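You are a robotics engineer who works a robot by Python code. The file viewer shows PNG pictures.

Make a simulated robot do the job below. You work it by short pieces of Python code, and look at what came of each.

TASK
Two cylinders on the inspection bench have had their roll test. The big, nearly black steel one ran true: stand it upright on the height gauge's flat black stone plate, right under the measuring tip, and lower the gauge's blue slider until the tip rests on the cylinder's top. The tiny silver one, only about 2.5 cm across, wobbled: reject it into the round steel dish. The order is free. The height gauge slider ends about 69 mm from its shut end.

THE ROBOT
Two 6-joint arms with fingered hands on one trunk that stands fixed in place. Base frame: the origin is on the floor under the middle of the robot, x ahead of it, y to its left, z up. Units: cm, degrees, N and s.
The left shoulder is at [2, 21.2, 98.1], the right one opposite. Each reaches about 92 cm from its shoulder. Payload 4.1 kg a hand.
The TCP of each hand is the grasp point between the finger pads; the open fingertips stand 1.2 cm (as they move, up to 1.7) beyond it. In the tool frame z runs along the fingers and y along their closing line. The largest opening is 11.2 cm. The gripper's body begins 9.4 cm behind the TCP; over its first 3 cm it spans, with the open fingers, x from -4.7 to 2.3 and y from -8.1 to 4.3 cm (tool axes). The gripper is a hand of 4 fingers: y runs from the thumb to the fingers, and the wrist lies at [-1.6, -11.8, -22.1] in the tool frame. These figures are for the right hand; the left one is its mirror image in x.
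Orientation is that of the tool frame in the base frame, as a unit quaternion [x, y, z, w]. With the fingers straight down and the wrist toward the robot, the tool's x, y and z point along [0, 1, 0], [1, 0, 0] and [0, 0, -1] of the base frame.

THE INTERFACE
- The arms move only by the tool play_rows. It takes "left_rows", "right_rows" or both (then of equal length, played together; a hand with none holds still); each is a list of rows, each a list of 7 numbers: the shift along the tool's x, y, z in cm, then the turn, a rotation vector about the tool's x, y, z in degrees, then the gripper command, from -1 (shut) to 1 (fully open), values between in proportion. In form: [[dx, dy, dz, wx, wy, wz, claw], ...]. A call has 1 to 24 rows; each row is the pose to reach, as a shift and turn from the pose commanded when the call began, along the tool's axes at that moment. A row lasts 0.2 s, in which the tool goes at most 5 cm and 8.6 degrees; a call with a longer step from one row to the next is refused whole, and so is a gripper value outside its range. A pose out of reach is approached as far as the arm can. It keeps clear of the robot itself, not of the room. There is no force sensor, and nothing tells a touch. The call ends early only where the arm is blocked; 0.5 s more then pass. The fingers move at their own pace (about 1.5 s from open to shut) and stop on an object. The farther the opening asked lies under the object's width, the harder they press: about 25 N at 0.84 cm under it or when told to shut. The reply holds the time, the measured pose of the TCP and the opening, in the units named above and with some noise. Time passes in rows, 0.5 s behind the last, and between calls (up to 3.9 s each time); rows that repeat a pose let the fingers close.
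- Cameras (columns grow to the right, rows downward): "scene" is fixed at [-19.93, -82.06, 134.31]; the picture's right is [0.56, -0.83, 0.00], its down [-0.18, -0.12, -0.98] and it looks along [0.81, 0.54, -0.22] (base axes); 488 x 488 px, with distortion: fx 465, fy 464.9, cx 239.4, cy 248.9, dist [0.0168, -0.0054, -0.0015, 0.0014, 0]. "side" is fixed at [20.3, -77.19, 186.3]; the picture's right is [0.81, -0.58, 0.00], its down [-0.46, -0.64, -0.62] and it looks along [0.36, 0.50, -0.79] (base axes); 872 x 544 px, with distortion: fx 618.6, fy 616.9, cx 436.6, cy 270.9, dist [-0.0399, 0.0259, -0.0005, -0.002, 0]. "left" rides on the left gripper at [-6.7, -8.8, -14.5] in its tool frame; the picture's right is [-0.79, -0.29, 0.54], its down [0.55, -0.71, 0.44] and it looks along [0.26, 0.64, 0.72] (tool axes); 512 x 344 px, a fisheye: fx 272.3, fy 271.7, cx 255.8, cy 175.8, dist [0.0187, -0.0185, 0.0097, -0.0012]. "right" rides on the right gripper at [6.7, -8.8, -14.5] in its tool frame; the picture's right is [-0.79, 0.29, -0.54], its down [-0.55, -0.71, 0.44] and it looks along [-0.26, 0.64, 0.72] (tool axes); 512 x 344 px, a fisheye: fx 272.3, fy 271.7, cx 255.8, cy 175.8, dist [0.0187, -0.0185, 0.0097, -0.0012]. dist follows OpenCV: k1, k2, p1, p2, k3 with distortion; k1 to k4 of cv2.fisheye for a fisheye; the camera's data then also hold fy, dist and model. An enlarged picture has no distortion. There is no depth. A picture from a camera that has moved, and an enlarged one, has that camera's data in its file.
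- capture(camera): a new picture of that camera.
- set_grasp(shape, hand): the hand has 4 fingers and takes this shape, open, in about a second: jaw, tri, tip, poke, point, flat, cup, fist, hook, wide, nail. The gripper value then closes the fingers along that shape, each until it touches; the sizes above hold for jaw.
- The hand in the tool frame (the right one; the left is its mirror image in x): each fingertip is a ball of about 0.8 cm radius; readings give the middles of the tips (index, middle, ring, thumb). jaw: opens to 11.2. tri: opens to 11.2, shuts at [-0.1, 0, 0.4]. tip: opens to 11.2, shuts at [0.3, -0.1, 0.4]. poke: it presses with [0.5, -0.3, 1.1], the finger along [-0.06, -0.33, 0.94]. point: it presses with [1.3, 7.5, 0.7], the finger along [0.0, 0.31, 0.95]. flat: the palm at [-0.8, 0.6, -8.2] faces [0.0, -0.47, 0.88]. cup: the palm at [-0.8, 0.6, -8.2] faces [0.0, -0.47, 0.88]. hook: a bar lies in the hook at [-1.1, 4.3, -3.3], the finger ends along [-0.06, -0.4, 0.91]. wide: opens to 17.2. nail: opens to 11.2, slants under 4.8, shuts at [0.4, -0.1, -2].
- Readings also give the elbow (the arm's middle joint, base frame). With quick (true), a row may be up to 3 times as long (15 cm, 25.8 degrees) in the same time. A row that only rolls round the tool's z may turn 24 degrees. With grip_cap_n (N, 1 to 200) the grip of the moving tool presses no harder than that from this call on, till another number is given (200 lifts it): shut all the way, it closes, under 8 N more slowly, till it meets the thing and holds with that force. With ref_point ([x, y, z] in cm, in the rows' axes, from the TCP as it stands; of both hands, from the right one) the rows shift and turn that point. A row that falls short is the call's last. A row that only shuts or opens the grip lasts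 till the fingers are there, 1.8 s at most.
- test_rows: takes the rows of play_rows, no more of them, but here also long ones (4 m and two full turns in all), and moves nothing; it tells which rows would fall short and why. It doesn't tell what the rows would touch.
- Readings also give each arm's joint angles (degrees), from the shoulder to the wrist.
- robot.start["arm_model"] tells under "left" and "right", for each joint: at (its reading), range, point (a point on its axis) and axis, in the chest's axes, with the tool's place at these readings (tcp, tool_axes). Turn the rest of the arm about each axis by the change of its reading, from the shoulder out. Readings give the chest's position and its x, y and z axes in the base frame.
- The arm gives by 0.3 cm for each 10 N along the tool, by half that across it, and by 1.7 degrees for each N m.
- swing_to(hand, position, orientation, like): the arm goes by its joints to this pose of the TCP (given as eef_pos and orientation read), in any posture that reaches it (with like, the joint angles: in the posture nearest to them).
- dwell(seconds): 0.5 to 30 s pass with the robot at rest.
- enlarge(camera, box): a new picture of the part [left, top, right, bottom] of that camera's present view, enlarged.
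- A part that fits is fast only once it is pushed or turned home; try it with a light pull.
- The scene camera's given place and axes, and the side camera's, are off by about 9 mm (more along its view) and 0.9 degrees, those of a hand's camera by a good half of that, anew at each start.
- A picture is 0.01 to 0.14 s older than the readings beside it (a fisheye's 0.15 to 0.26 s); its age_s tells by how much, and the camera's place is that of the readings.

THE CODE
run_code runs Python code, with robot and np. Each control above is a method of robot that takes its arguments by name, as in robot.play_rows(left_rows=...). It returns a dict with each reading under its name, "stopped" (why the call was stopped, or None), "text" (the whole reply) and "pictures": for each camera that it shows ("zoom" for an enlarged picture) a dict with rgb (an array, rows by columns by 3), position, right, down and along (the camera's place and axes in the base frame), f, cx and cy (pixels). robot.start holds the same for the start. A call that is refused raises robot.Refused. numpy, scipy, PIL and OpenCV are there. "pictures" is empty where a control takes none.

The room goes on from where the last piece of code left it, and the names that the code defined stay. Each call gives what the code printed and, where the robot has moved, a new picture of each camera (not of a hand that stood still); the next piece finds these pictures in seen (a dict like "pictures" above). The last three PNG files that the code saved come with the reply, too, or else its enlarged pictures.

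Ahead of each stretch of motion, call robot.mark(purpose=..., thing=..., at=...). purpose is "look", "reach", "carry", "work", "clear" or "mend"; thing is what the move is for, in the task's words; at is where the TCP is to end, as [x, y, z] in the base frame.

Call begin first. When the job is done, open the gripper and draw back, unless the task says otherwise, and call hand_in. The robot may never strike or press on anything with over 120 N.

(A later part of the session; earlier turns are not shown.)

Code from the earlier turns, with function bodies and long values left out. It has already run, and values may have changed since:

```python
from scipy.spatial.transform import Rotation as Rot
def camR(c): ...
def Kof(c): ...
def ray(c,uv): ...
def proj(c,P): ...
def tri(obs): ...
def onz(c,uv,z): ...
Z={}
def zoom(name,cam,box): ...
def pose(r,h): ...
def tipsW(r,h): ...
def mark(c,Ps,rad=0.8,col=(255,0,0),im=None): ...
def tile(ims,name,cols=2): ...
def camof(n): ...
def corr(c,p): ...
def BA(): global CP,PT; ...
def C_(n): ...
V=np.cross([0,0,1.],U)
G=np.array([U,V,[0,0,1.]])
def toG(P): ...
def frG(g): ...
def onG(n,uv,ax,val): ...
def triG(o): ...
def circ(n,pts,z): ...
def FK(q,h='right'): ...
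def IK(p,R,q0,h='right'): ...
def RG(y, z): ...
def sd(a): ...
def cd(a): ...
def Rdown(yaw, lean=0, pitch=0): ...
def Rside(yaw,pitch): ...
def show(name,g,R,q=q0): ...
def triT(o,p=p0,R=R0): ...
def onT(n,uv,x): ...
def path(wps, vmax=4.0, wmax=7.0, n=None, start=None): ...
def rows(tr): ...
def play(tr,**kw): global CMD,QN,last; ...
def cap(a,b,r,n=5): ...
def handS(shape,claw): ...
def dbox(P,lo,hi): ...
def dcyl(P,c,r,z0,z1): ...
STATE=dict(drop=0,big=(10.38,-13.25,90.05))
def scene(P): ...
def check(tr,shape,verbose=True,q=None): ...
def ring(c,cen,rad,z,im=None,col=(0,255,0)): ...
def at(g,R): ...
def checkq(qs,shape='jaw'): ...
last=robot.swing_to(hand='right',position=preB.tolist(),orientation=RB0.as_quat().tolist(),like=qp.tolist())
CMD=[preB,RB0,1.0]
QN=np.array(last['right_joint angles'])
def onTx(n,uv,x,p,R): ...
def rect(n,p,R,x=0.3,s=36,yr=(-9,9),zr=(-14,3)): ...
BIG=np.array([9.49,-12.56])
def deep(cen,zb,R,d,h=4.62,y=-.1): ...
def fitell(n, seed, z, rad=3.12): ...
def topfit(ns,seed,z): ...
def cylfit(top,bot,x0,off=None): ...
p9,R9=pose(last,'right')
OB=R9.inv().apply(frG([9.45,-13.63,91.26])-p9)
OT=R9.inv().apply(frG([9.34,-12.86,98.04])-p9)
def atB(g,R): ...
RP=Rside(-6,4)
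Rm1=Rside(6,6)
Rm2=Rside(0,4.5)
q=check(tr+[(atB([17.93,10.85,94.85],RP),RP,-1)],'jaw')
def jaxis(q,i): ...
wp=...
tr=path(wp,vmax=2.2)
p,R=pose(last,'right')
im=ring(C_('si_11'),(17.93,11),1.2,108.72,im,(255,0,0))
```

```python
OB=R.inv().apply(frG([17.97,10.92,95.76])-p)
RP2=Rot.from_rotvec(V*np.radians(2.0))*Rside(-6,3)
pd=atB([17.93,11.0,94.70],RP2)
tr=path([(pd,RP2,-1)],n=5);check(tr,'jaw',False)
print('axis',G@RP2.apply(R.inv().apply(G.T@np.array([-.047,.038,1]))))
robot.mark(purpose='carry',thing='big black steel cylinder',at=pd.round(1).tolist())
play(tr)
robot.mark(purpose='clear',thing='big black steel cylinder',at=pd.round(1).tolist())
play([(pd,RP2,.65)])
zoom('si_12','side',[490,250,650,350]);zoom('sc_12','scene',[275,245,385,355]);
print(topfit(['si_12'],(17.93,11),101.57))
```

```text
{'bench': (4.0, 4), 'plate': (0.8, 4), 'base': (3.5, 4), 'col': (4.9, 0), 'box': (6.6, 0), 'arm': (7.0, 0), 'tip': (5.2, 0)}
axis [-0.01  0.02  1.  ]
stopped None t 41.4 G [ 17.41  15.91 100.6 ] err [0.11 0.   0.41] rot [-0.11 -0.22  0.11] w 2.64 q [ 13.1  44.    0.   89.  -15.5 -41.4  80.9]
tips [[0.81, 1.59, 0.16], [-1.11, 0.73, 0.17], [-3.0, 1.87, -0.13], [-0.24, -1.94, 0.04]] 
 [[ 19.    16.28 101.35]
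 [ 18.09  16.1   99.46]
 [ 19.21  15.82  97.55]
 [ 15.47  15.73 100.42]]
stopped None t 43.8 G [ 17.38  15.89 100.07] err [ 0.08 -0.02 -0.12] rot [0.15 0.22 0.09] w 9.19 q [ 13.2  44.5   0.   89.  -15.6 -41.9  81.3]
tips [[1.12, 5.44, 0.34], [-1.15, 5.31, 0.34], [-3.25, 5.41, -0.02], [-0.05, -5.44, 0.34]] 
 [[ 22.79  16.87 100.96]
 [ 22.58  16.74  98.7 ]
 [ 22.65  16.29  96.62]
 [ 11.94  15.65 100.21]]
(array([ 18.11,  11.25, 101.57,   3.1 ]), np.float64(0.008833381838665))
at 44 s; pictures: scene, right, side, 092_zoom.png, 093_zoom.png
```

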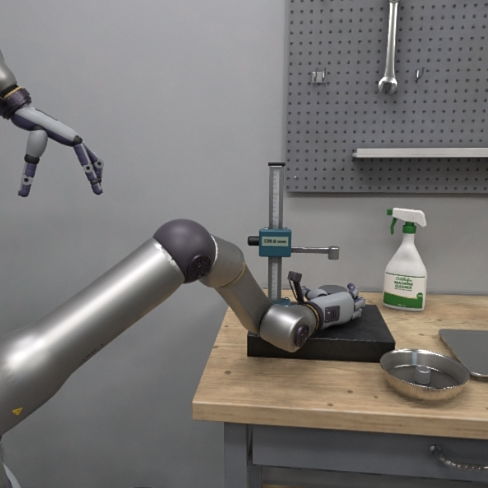

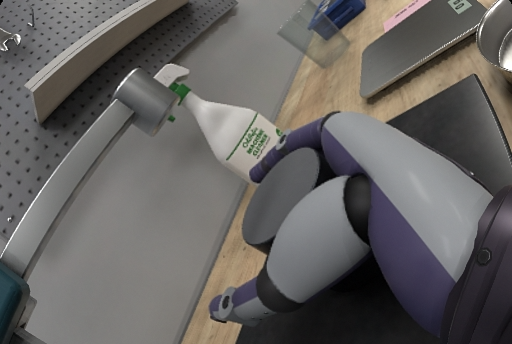

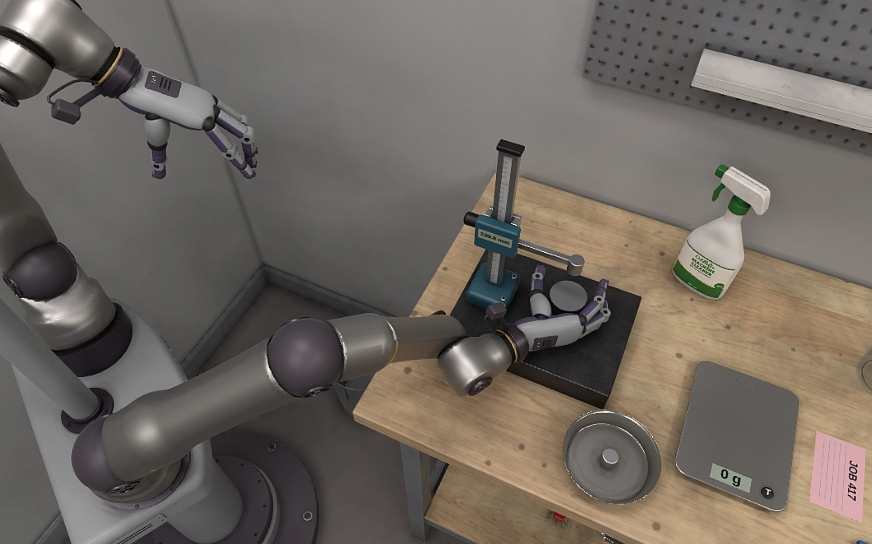

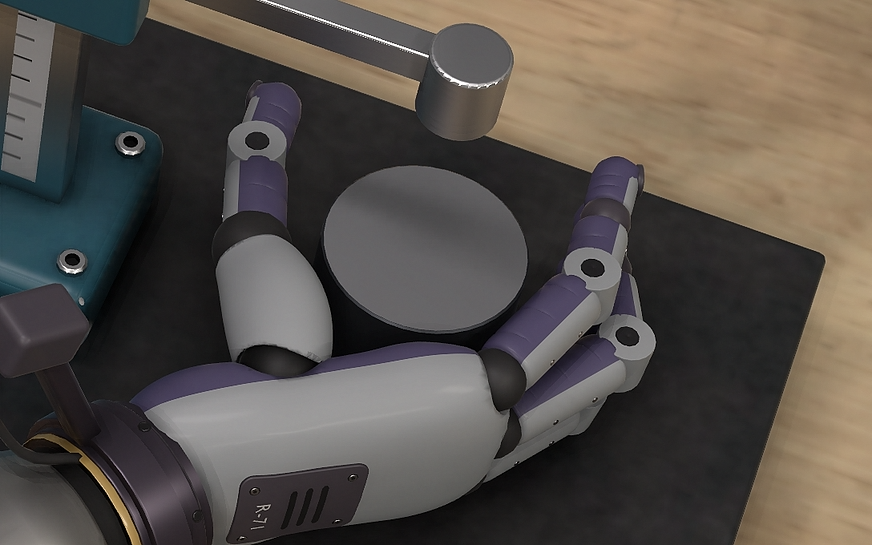

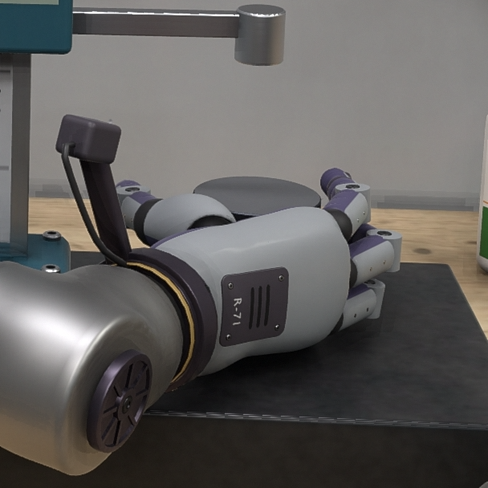

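```python
STATE['big']=(18.11,11.25,94.72)
RL=Rside(0,0);gL=frG([5.3,8.8,114.25]);Rw=Rside(-5,4)
wp=[(frG([18.2,9.5,102.6]),Rw,.8),(frG([16,4.5,106.5]),Rside(-4,3),.8),(frG([9,3.3,112]),Rside(-1,1),.8),(frG([5.5,5.3,114.1]),RL,.8),(gL,RL,.7)]
tr=path(wp,vmax=3)
check(tr,'jaw');print(robot.test_rows(right_rows=rows(tr))['text'])
```

```text
0 [ 17.6  15.2 100.4] step 0.8 0.4 c0.67 [ 14.  44.   0.  90. -16. -42.  81.] e0.0 big 0.5
1 [ 18.2  13.1 101. ] step 2.3 1.1 c0.71 [ 15.  41.   0.  93. -18. -43.  81.] e0.0 big 0.9
2 [ 18.4  10.5 102.1] step 2.8 0.9 c0.77 [ 17.  38.   0.  97. -19. -44.  81.] e0.0 big 1.6
3 [ 17.7   8.2 103.4] step 2.7 0.4 c0.80 [ 18.  34.   0. 102. -19. -46.  81.] e0.0 big 2.0
4 [ 16.8   6.  105.1] step 3.0 0.6 c0.80 [ 18.  29.   0. 107. -19. -47.  81.] e0.0 big 2.8
5 [ 15.8   4.2 106.8] step 2.7 0.8 c0.80 [ 18.  25.   0. 111. -19. -47.  81.] e0.0 big 4.1
6 [ 13.9   3.1 108.6] step 2.9 1.1 c0.80 [ 16.  21.   0. 115. -15. -47.  79.] e0.0 box 4.5
7 [ 11.2   2.8 110.4] step 3.2 1.3 c0.80 [ 12.  18.   0. 119.  -8. -48.  75.] e0.0 box 4.6
8 [  8.9   3.3 112.1] step 2.9 1.1 c0.80 [  8.  16.   0. 120.  -1. -47.  70.] e0.0 box 4.0
9 [  6.6   4.6 113.6] step 3.1 1.1 c0.80 [  2.  14.   0. 120.   7. -47.  65.] e0.0 box 2.7
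10 [  5.1   6.1 114.2] step 2.2 0.3 c0.76 [ -1.  15.   0. 119.  12. -47.  62.] e0.0 box 1.9
11 [  5.2   8.1 114.2] step 2.0 0.0 c0.72 [ -2.  17.   0. 115.  13. -46.  60.] e0.0 knob 0.8
12 [  5.3   8.8 114.2] step 0.7 0.0 c0.70 [ -2.  18.   0. 114.  14. -45.  60.] e0.0 knob 0.2
{'bench': (4.2, 0), 'plate': (1.0, 0), 'base': (3.1, 0), 'col': (3.1, 12), 'box': (1.2, 12), 'sleeve': (2.1, 12), 'knob': (0.2, 12), 'arm': (0.7, 12), 'tip': (4.7, 4), 'big': (0.5, 0), 'rim': (7.4, 2)}
every row is in reach
right fingertips at the last pose, as now bent (base frame): [[67.7, -35.3, 115.4], [67.7, -35.3, 113.2], [67.4, -35.5, 111.0], [62.4, -25.8, 114.3]]
at 44 s; pictures: scene, side
```

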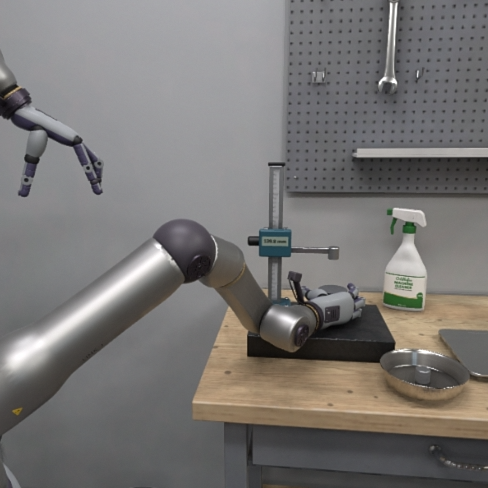

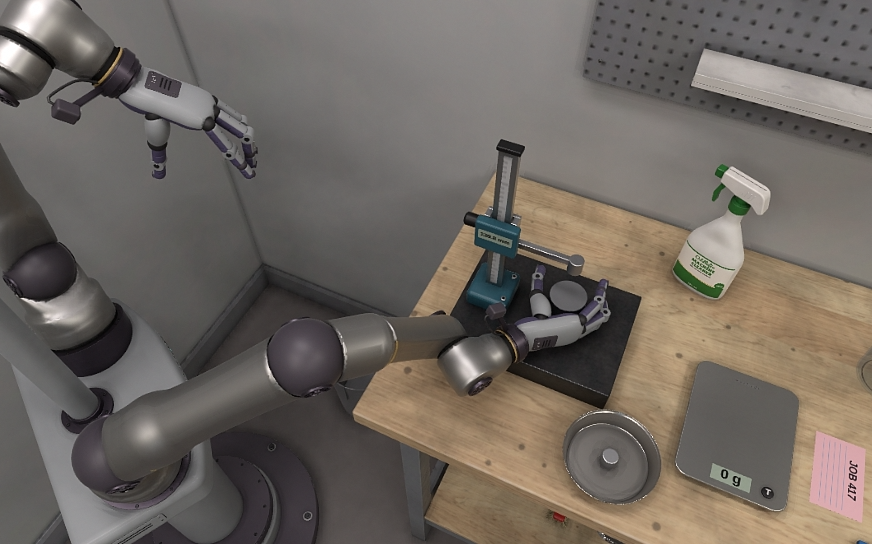

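```python
robot.mark(purpose='reach',thing="height gauge's blue slider",at=gL.round(1).tolist())
play(tr+[(gL,RL,.55),(gL,RL,-1)])
zoom('si_13','side',[440,195,600,295]);zoom('sc_13','scene',[240,205,350,315]);zoom('r_13','right',[170,130,370,330]);
```

```text
stopped None t 48.7 G [  5.41   8.71 114.27] err [ 0.11 -0.09  0.02] rot [0.02 0.08 0.31] w 6.53 q [ -2.4  18.2   0.  113.5  13.7 -45.1  60. ]
tips [[0.97, 3.95, 0.38], [-1.12, 4.06, 0.37], [-3.22, 3.92, 0.03], [0.03, -4.2, 0.39]] 
 [[  9.36   9.11 115.23]
 [  9.47   9.1  113.14]
 [  9.33   8.76 111.04]
 [  1.21   9.07 114.31]]
at 49 s; pictures: scene, right, side, 098_zoom.png, 099_zoom.png, 100_zoom.png
```

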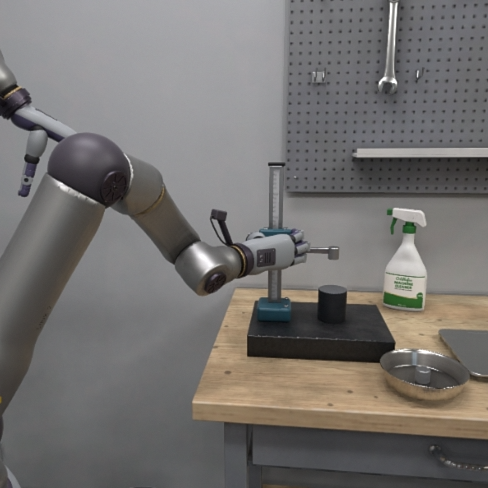

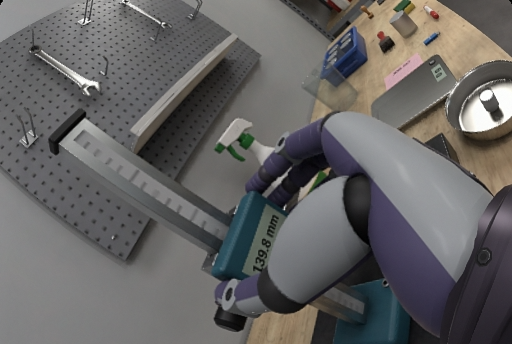

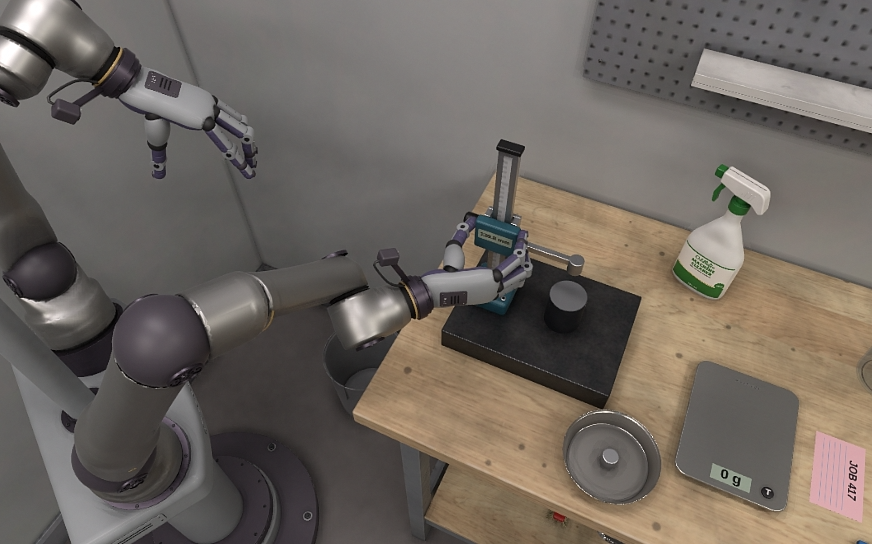

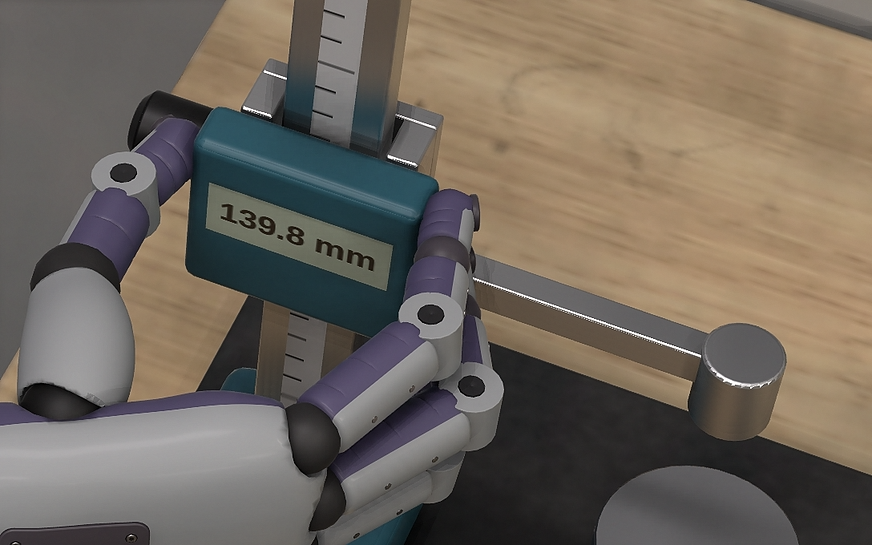

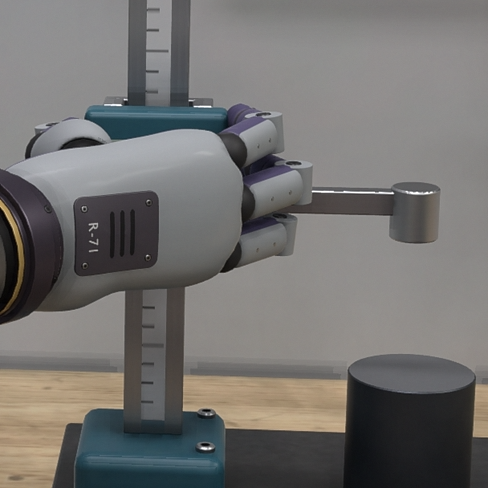

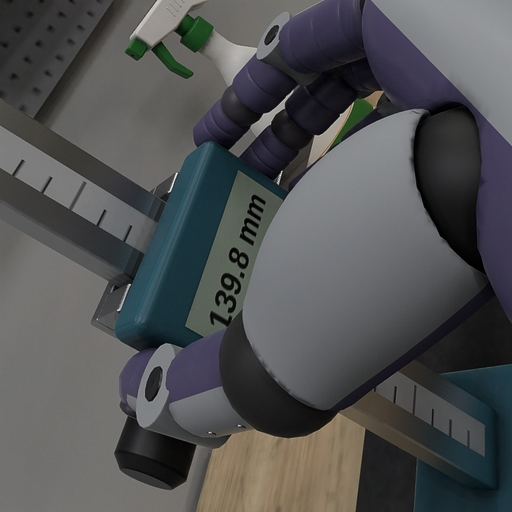

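```python
robot.mark(purpose='work',thing="height gauge's blue slider",at=(gL-[0,0,7.3]).round(1).tolist())
play(path([(gL-[0,0,6.6],RL,-1)],n=9))
zoom('si_14','side',[440,220,600,320]);zoom('sc_14','scene',[250,230,360,340]);
```

```text
stopped None t 50.8 G [  5.27   8.81 107.7 ] err [-0.03  0.01  0.05] rot [0.   0.   0.23] w 6.18 q [  0.8  25.1   0.  119.1   7.6 -57.1  65.7]
tips [[1.07, 3.76, 0.46], [-1.09, 3.89, 0.32], [-3.19, 3.83, 0.19], [0.03, -4.2, 0.39]] 
 [[  9.03   9.28 108.77]
 [  9.16   9.14 106.61]
 [  9.1    9.01 104.51]
 [  1.07   9.18 107.73]]
at 51 s; pictures: scene, right, side, 103_zoom.png, 104_zoom.png
```

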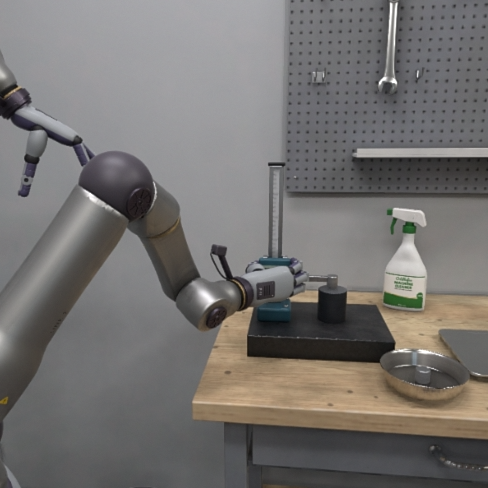

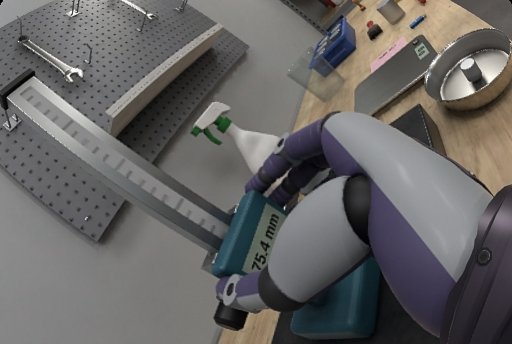

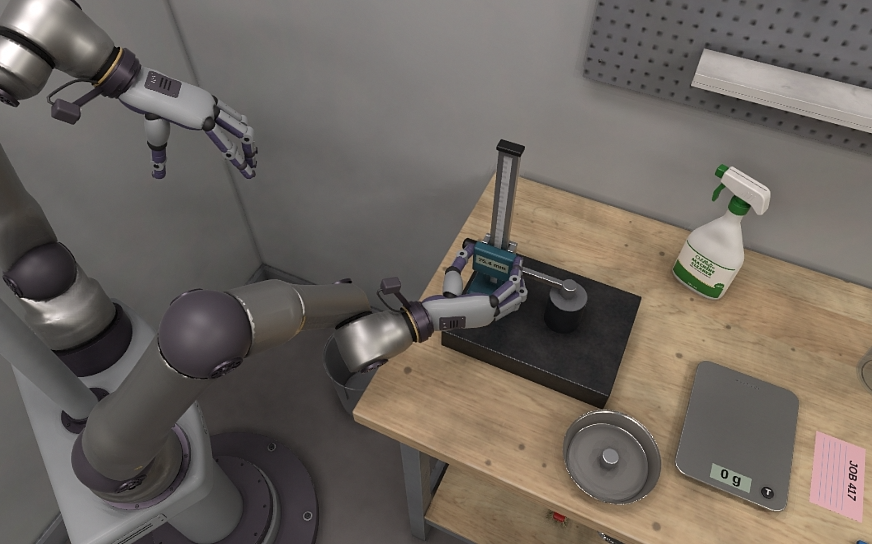

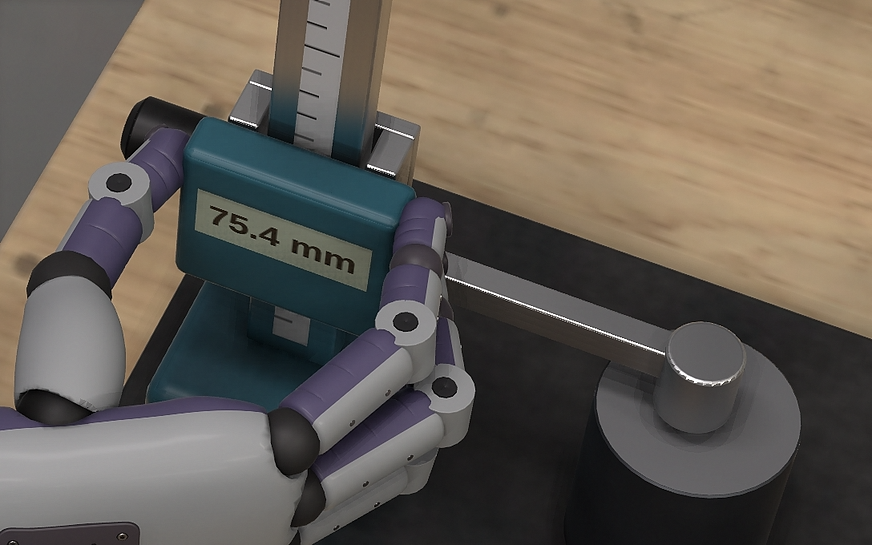

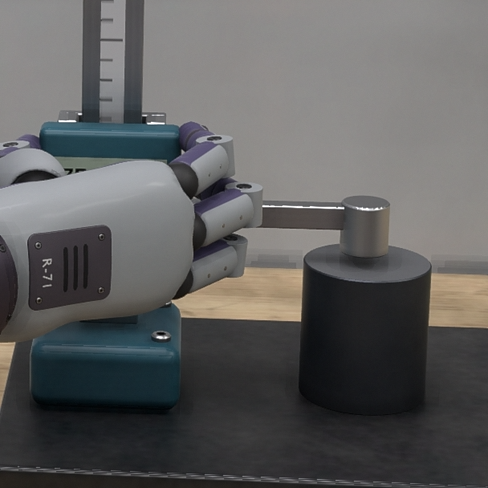

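```python
robot.mark(purpose='work',thing="height gauge's blue slider",at=(gL-[0,0,7.55]).round(1).tolist())
play(path([(gL-[0,0,7.55],RL,-1)],n=4))
zoom('si_15','side',[440,220,600,320]);zoom('sc_15','scene',[300,262,360,322]);
```

```text
stopped None t 51.7 G [  5.25   8.79 107.16] err [-0.05 -0.01  0.46] rot [ 0.22 -0.14  0.33] w 6.18 q [  1.2  26.    0.  119.5   7.  -58.6  66.2]
tips [[1.07, 3.76, 0.46], [-1.09, 3.89, 0.32], [-3.19, 3.83, 0.19], [0.2, -4.24, 0.45]] 
 [[  9.01   9.26 108.24]
 [  9.14   9.13 106.08]
 [  9.09   9.01 103.98]
 [  1.01   9.21 107.35]]
at 52 s; pictures: scene, right, side, 107_zoom.png, 108_zoom.png
```

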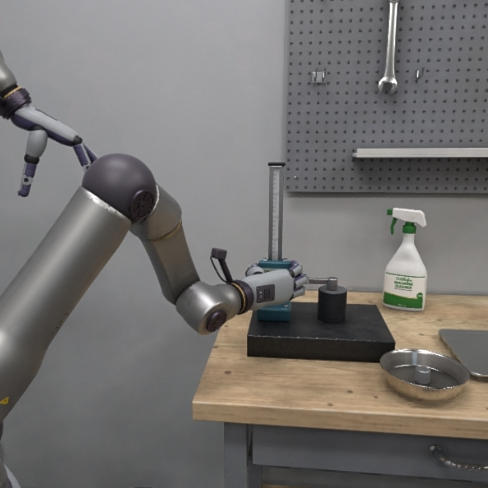

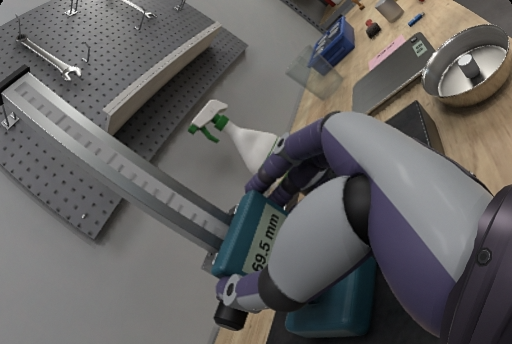

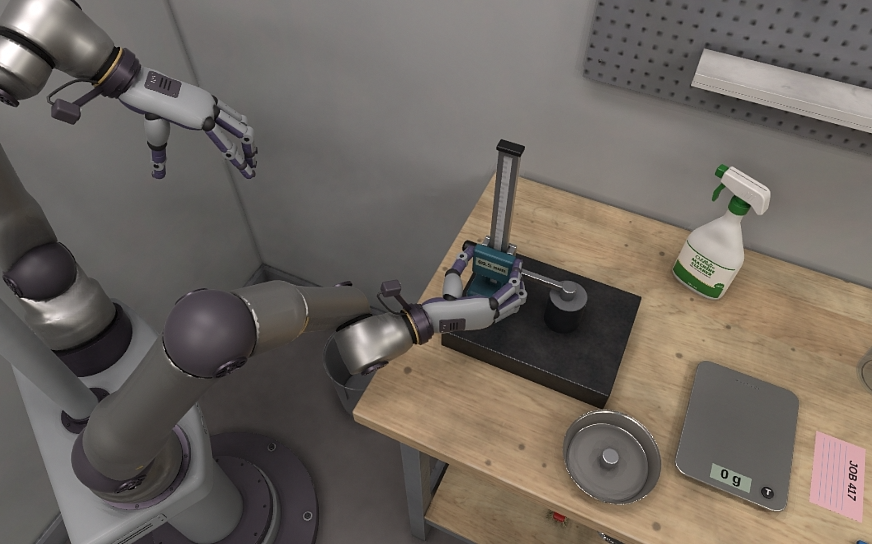

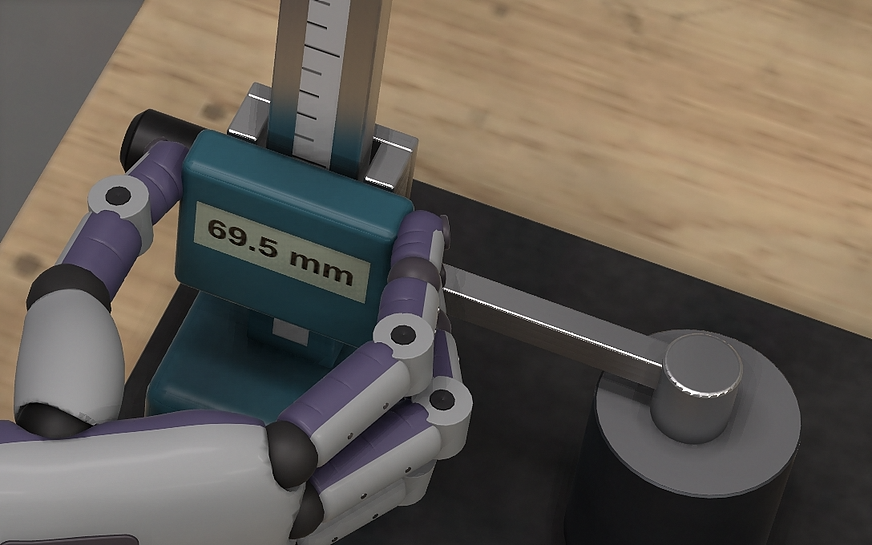

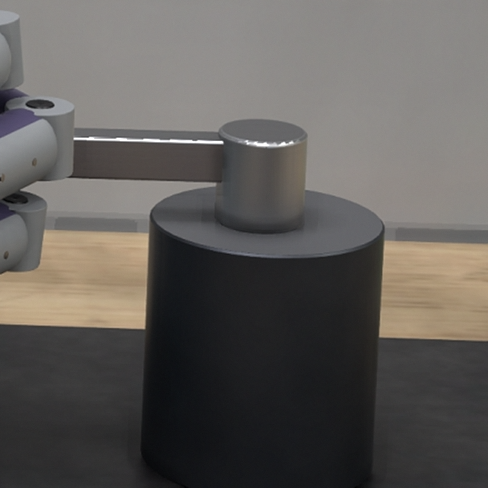

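```python
c=robot.capture(camera='right');print(c['text'])
print(last['text'][-250:])
x=cylfit({'si_15':[(596,400),(615,358),(760,355),(800,425),(775,478),(710,495),(630,465)],'sc_15':[(149,218),(170,197),(205,188),(330,194),(368,208),(385,228),(350,251),(280,257),(190,244)]},{'sc_15':[(141,452),(160,476),(372,472)]},[18.1,11.2,101.6,0.1,0.1])
zoom('sc_16','scene',[318,272,348,302]);zoom('si_16','side',[470,248,520,280]);
```

```text
taken
26.0, 0.0, 119.5, 7.0, -58.6, 66.2]
right_elbow: [21.52, -32.25, 127.78]
right joints allow a turn about the tool's z of: [40.0, -280.0]
chest position: [0.04, 0.03, 97.97]
chest axes: [[1.0, 0.0, 0.0002], [0.0, 1.0, -0.0001], [-0.0002, 0.0001, 1.0]]
top [ 18.14  10.99 101.84] tilt u,v [ 0.01 -0.05] bottom [18.14 11.   95.02] lowest 95.02 res 0.041
at 52 s; pictures: 111_zoom.png, 112_zoom.png
```

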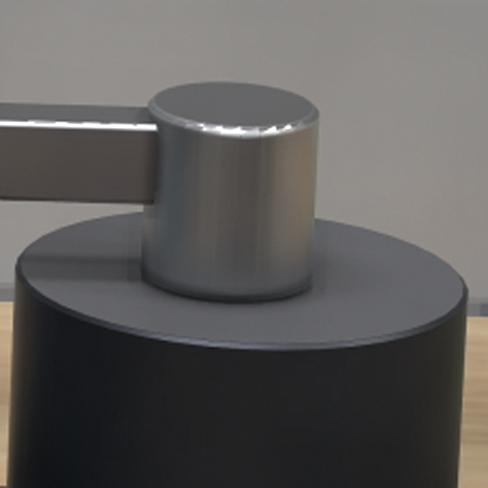

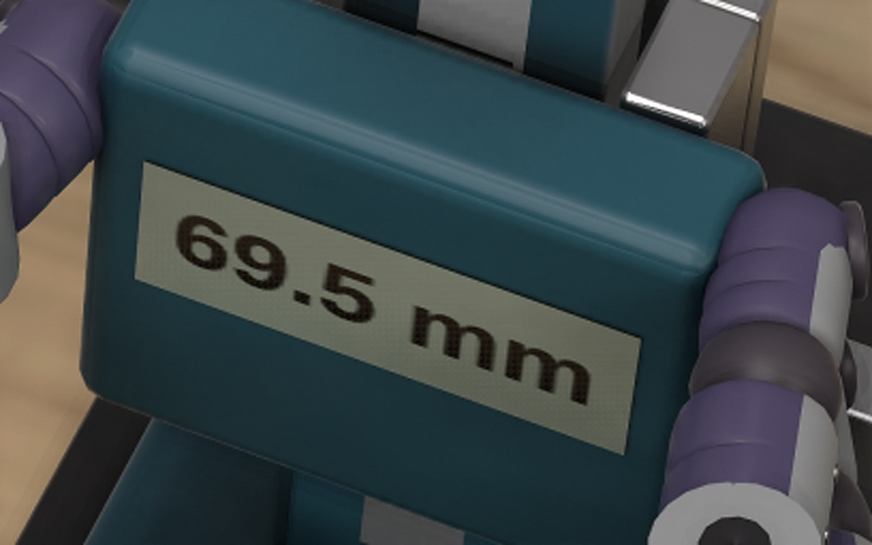

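```python
STATE['drop']=7.03
op=(CMD[0],RL,.6);end=frG([3,-7,114])
tr=[op]+path([(frG([5.2,3.5,107.8]),RL,.85),(end,Rside(0,6),1)],start=op,vmax=3.5)
check(tr,'jaw',False)
robot.mark(purpose='clear',thing="height gauge's blue slider",at=end.round(1).tolist())
play(tr)
zoom('si_17','side',[440,220,680,370]);zoom('sc_17','scene',[240,230,370,360]);zoom('si_18','side',[535,400,695,510]);
```

```text
{'plate': (7.0, 0), 'base': (4.3, 0), 'col': (2.8, 0), 'box': (0.9, 0), 'sleeve': (1.9, 0), 'knob': (0.0, 0), 'arm': (0.8, 0), 'tip': (5.6, 0), 'big': (4.3, 0)}
stopped None t 54.9 G [  2.92  -7.05 114.14] err [-0.08 -0.05  0.14] rot [-0.16  0.17  0.02] w 10.97 q [  6.8  -4.9   0.  136.6   3.7 -40.   63.8]
tips [[1.21, 6.27, 0.36], [-1.08, 6.35, 0.47], [-3.39, 6.37, 0.13], [-0.02, -6.4, 0.14]] 
 [[  9.2   -6.56 115.29]
 [  9.27  -6.7  113.  ]
 [  9.28  -7.28 110.74]
 [ -3.48  -6.92 114.12]]
at 55 s; pictures: scene, right, side, 114_zoom.png, 115_zoom.png, 116_zoom.png
```

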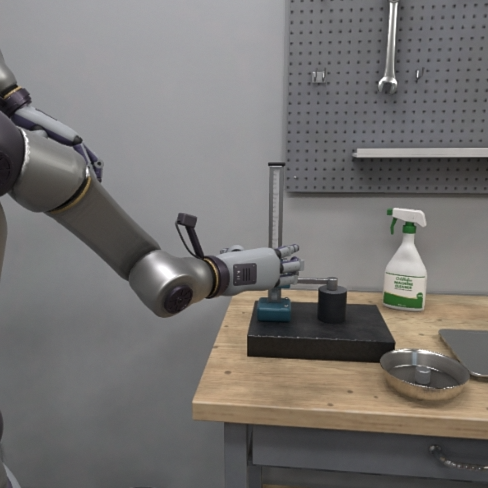

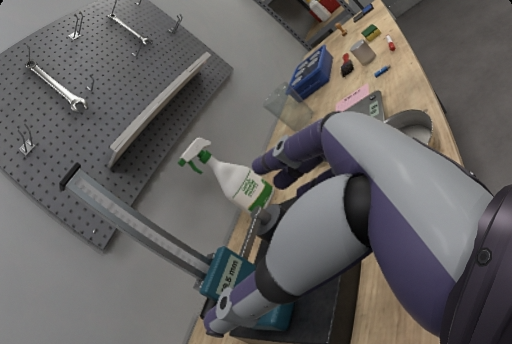

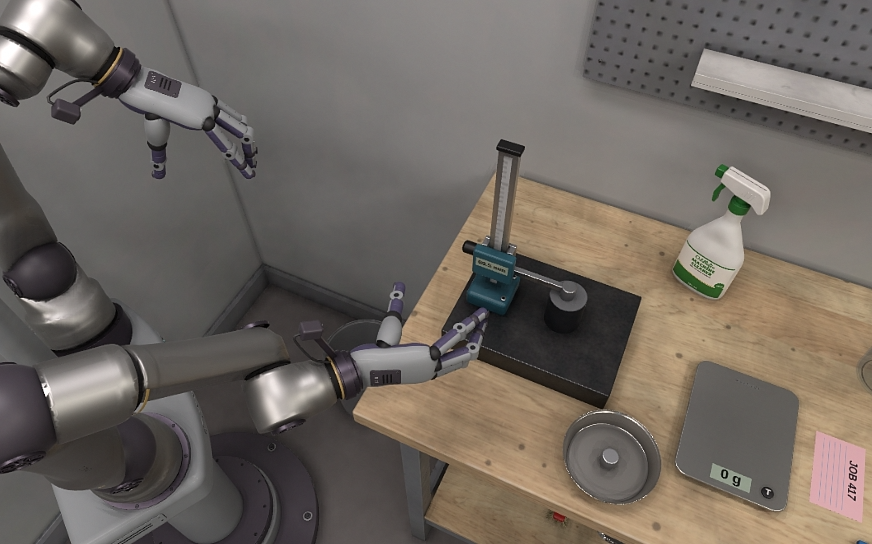

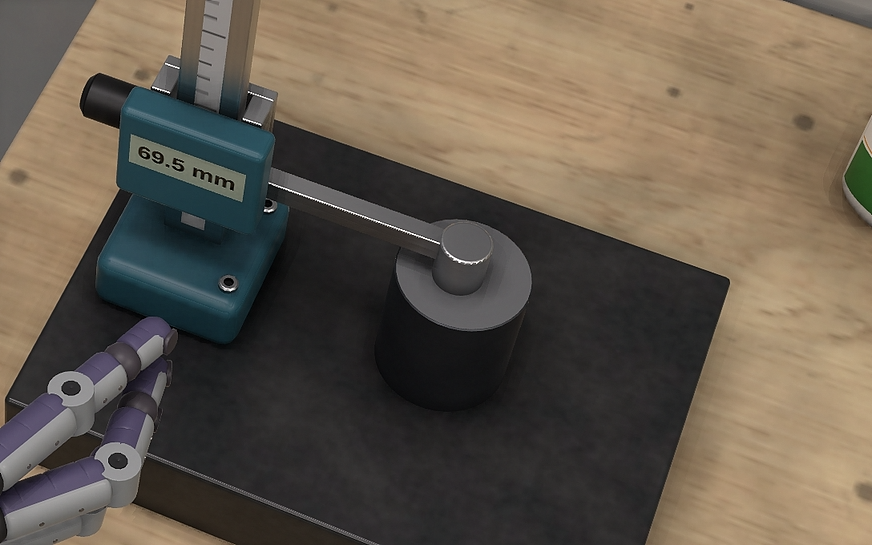

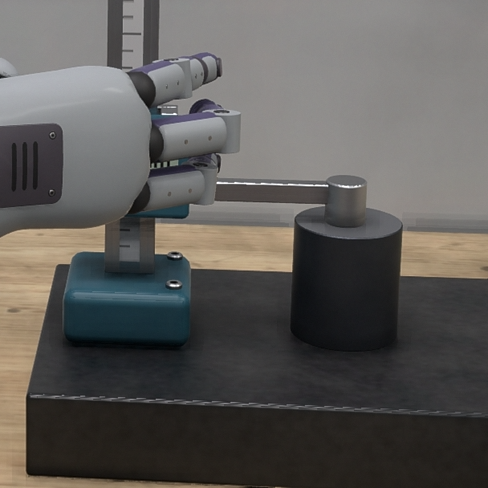

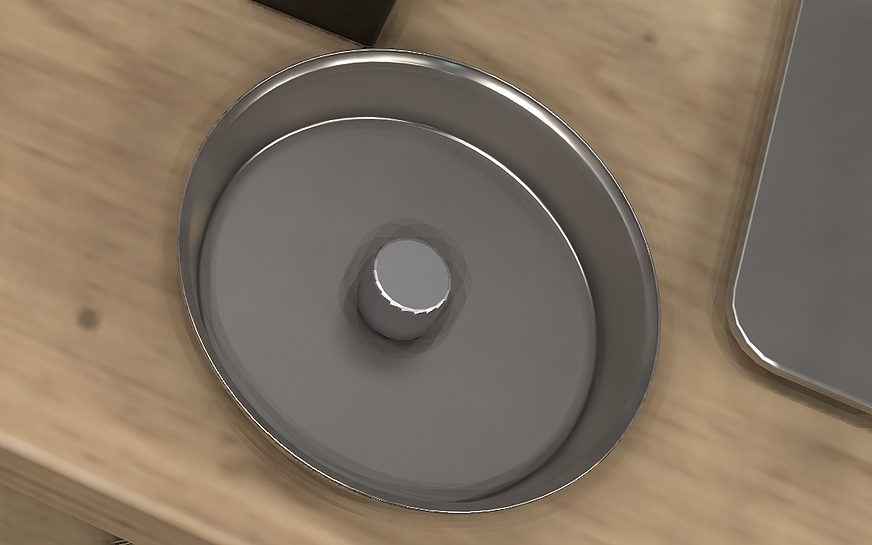

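Request:
hand_in()

```text
Handed in.
```

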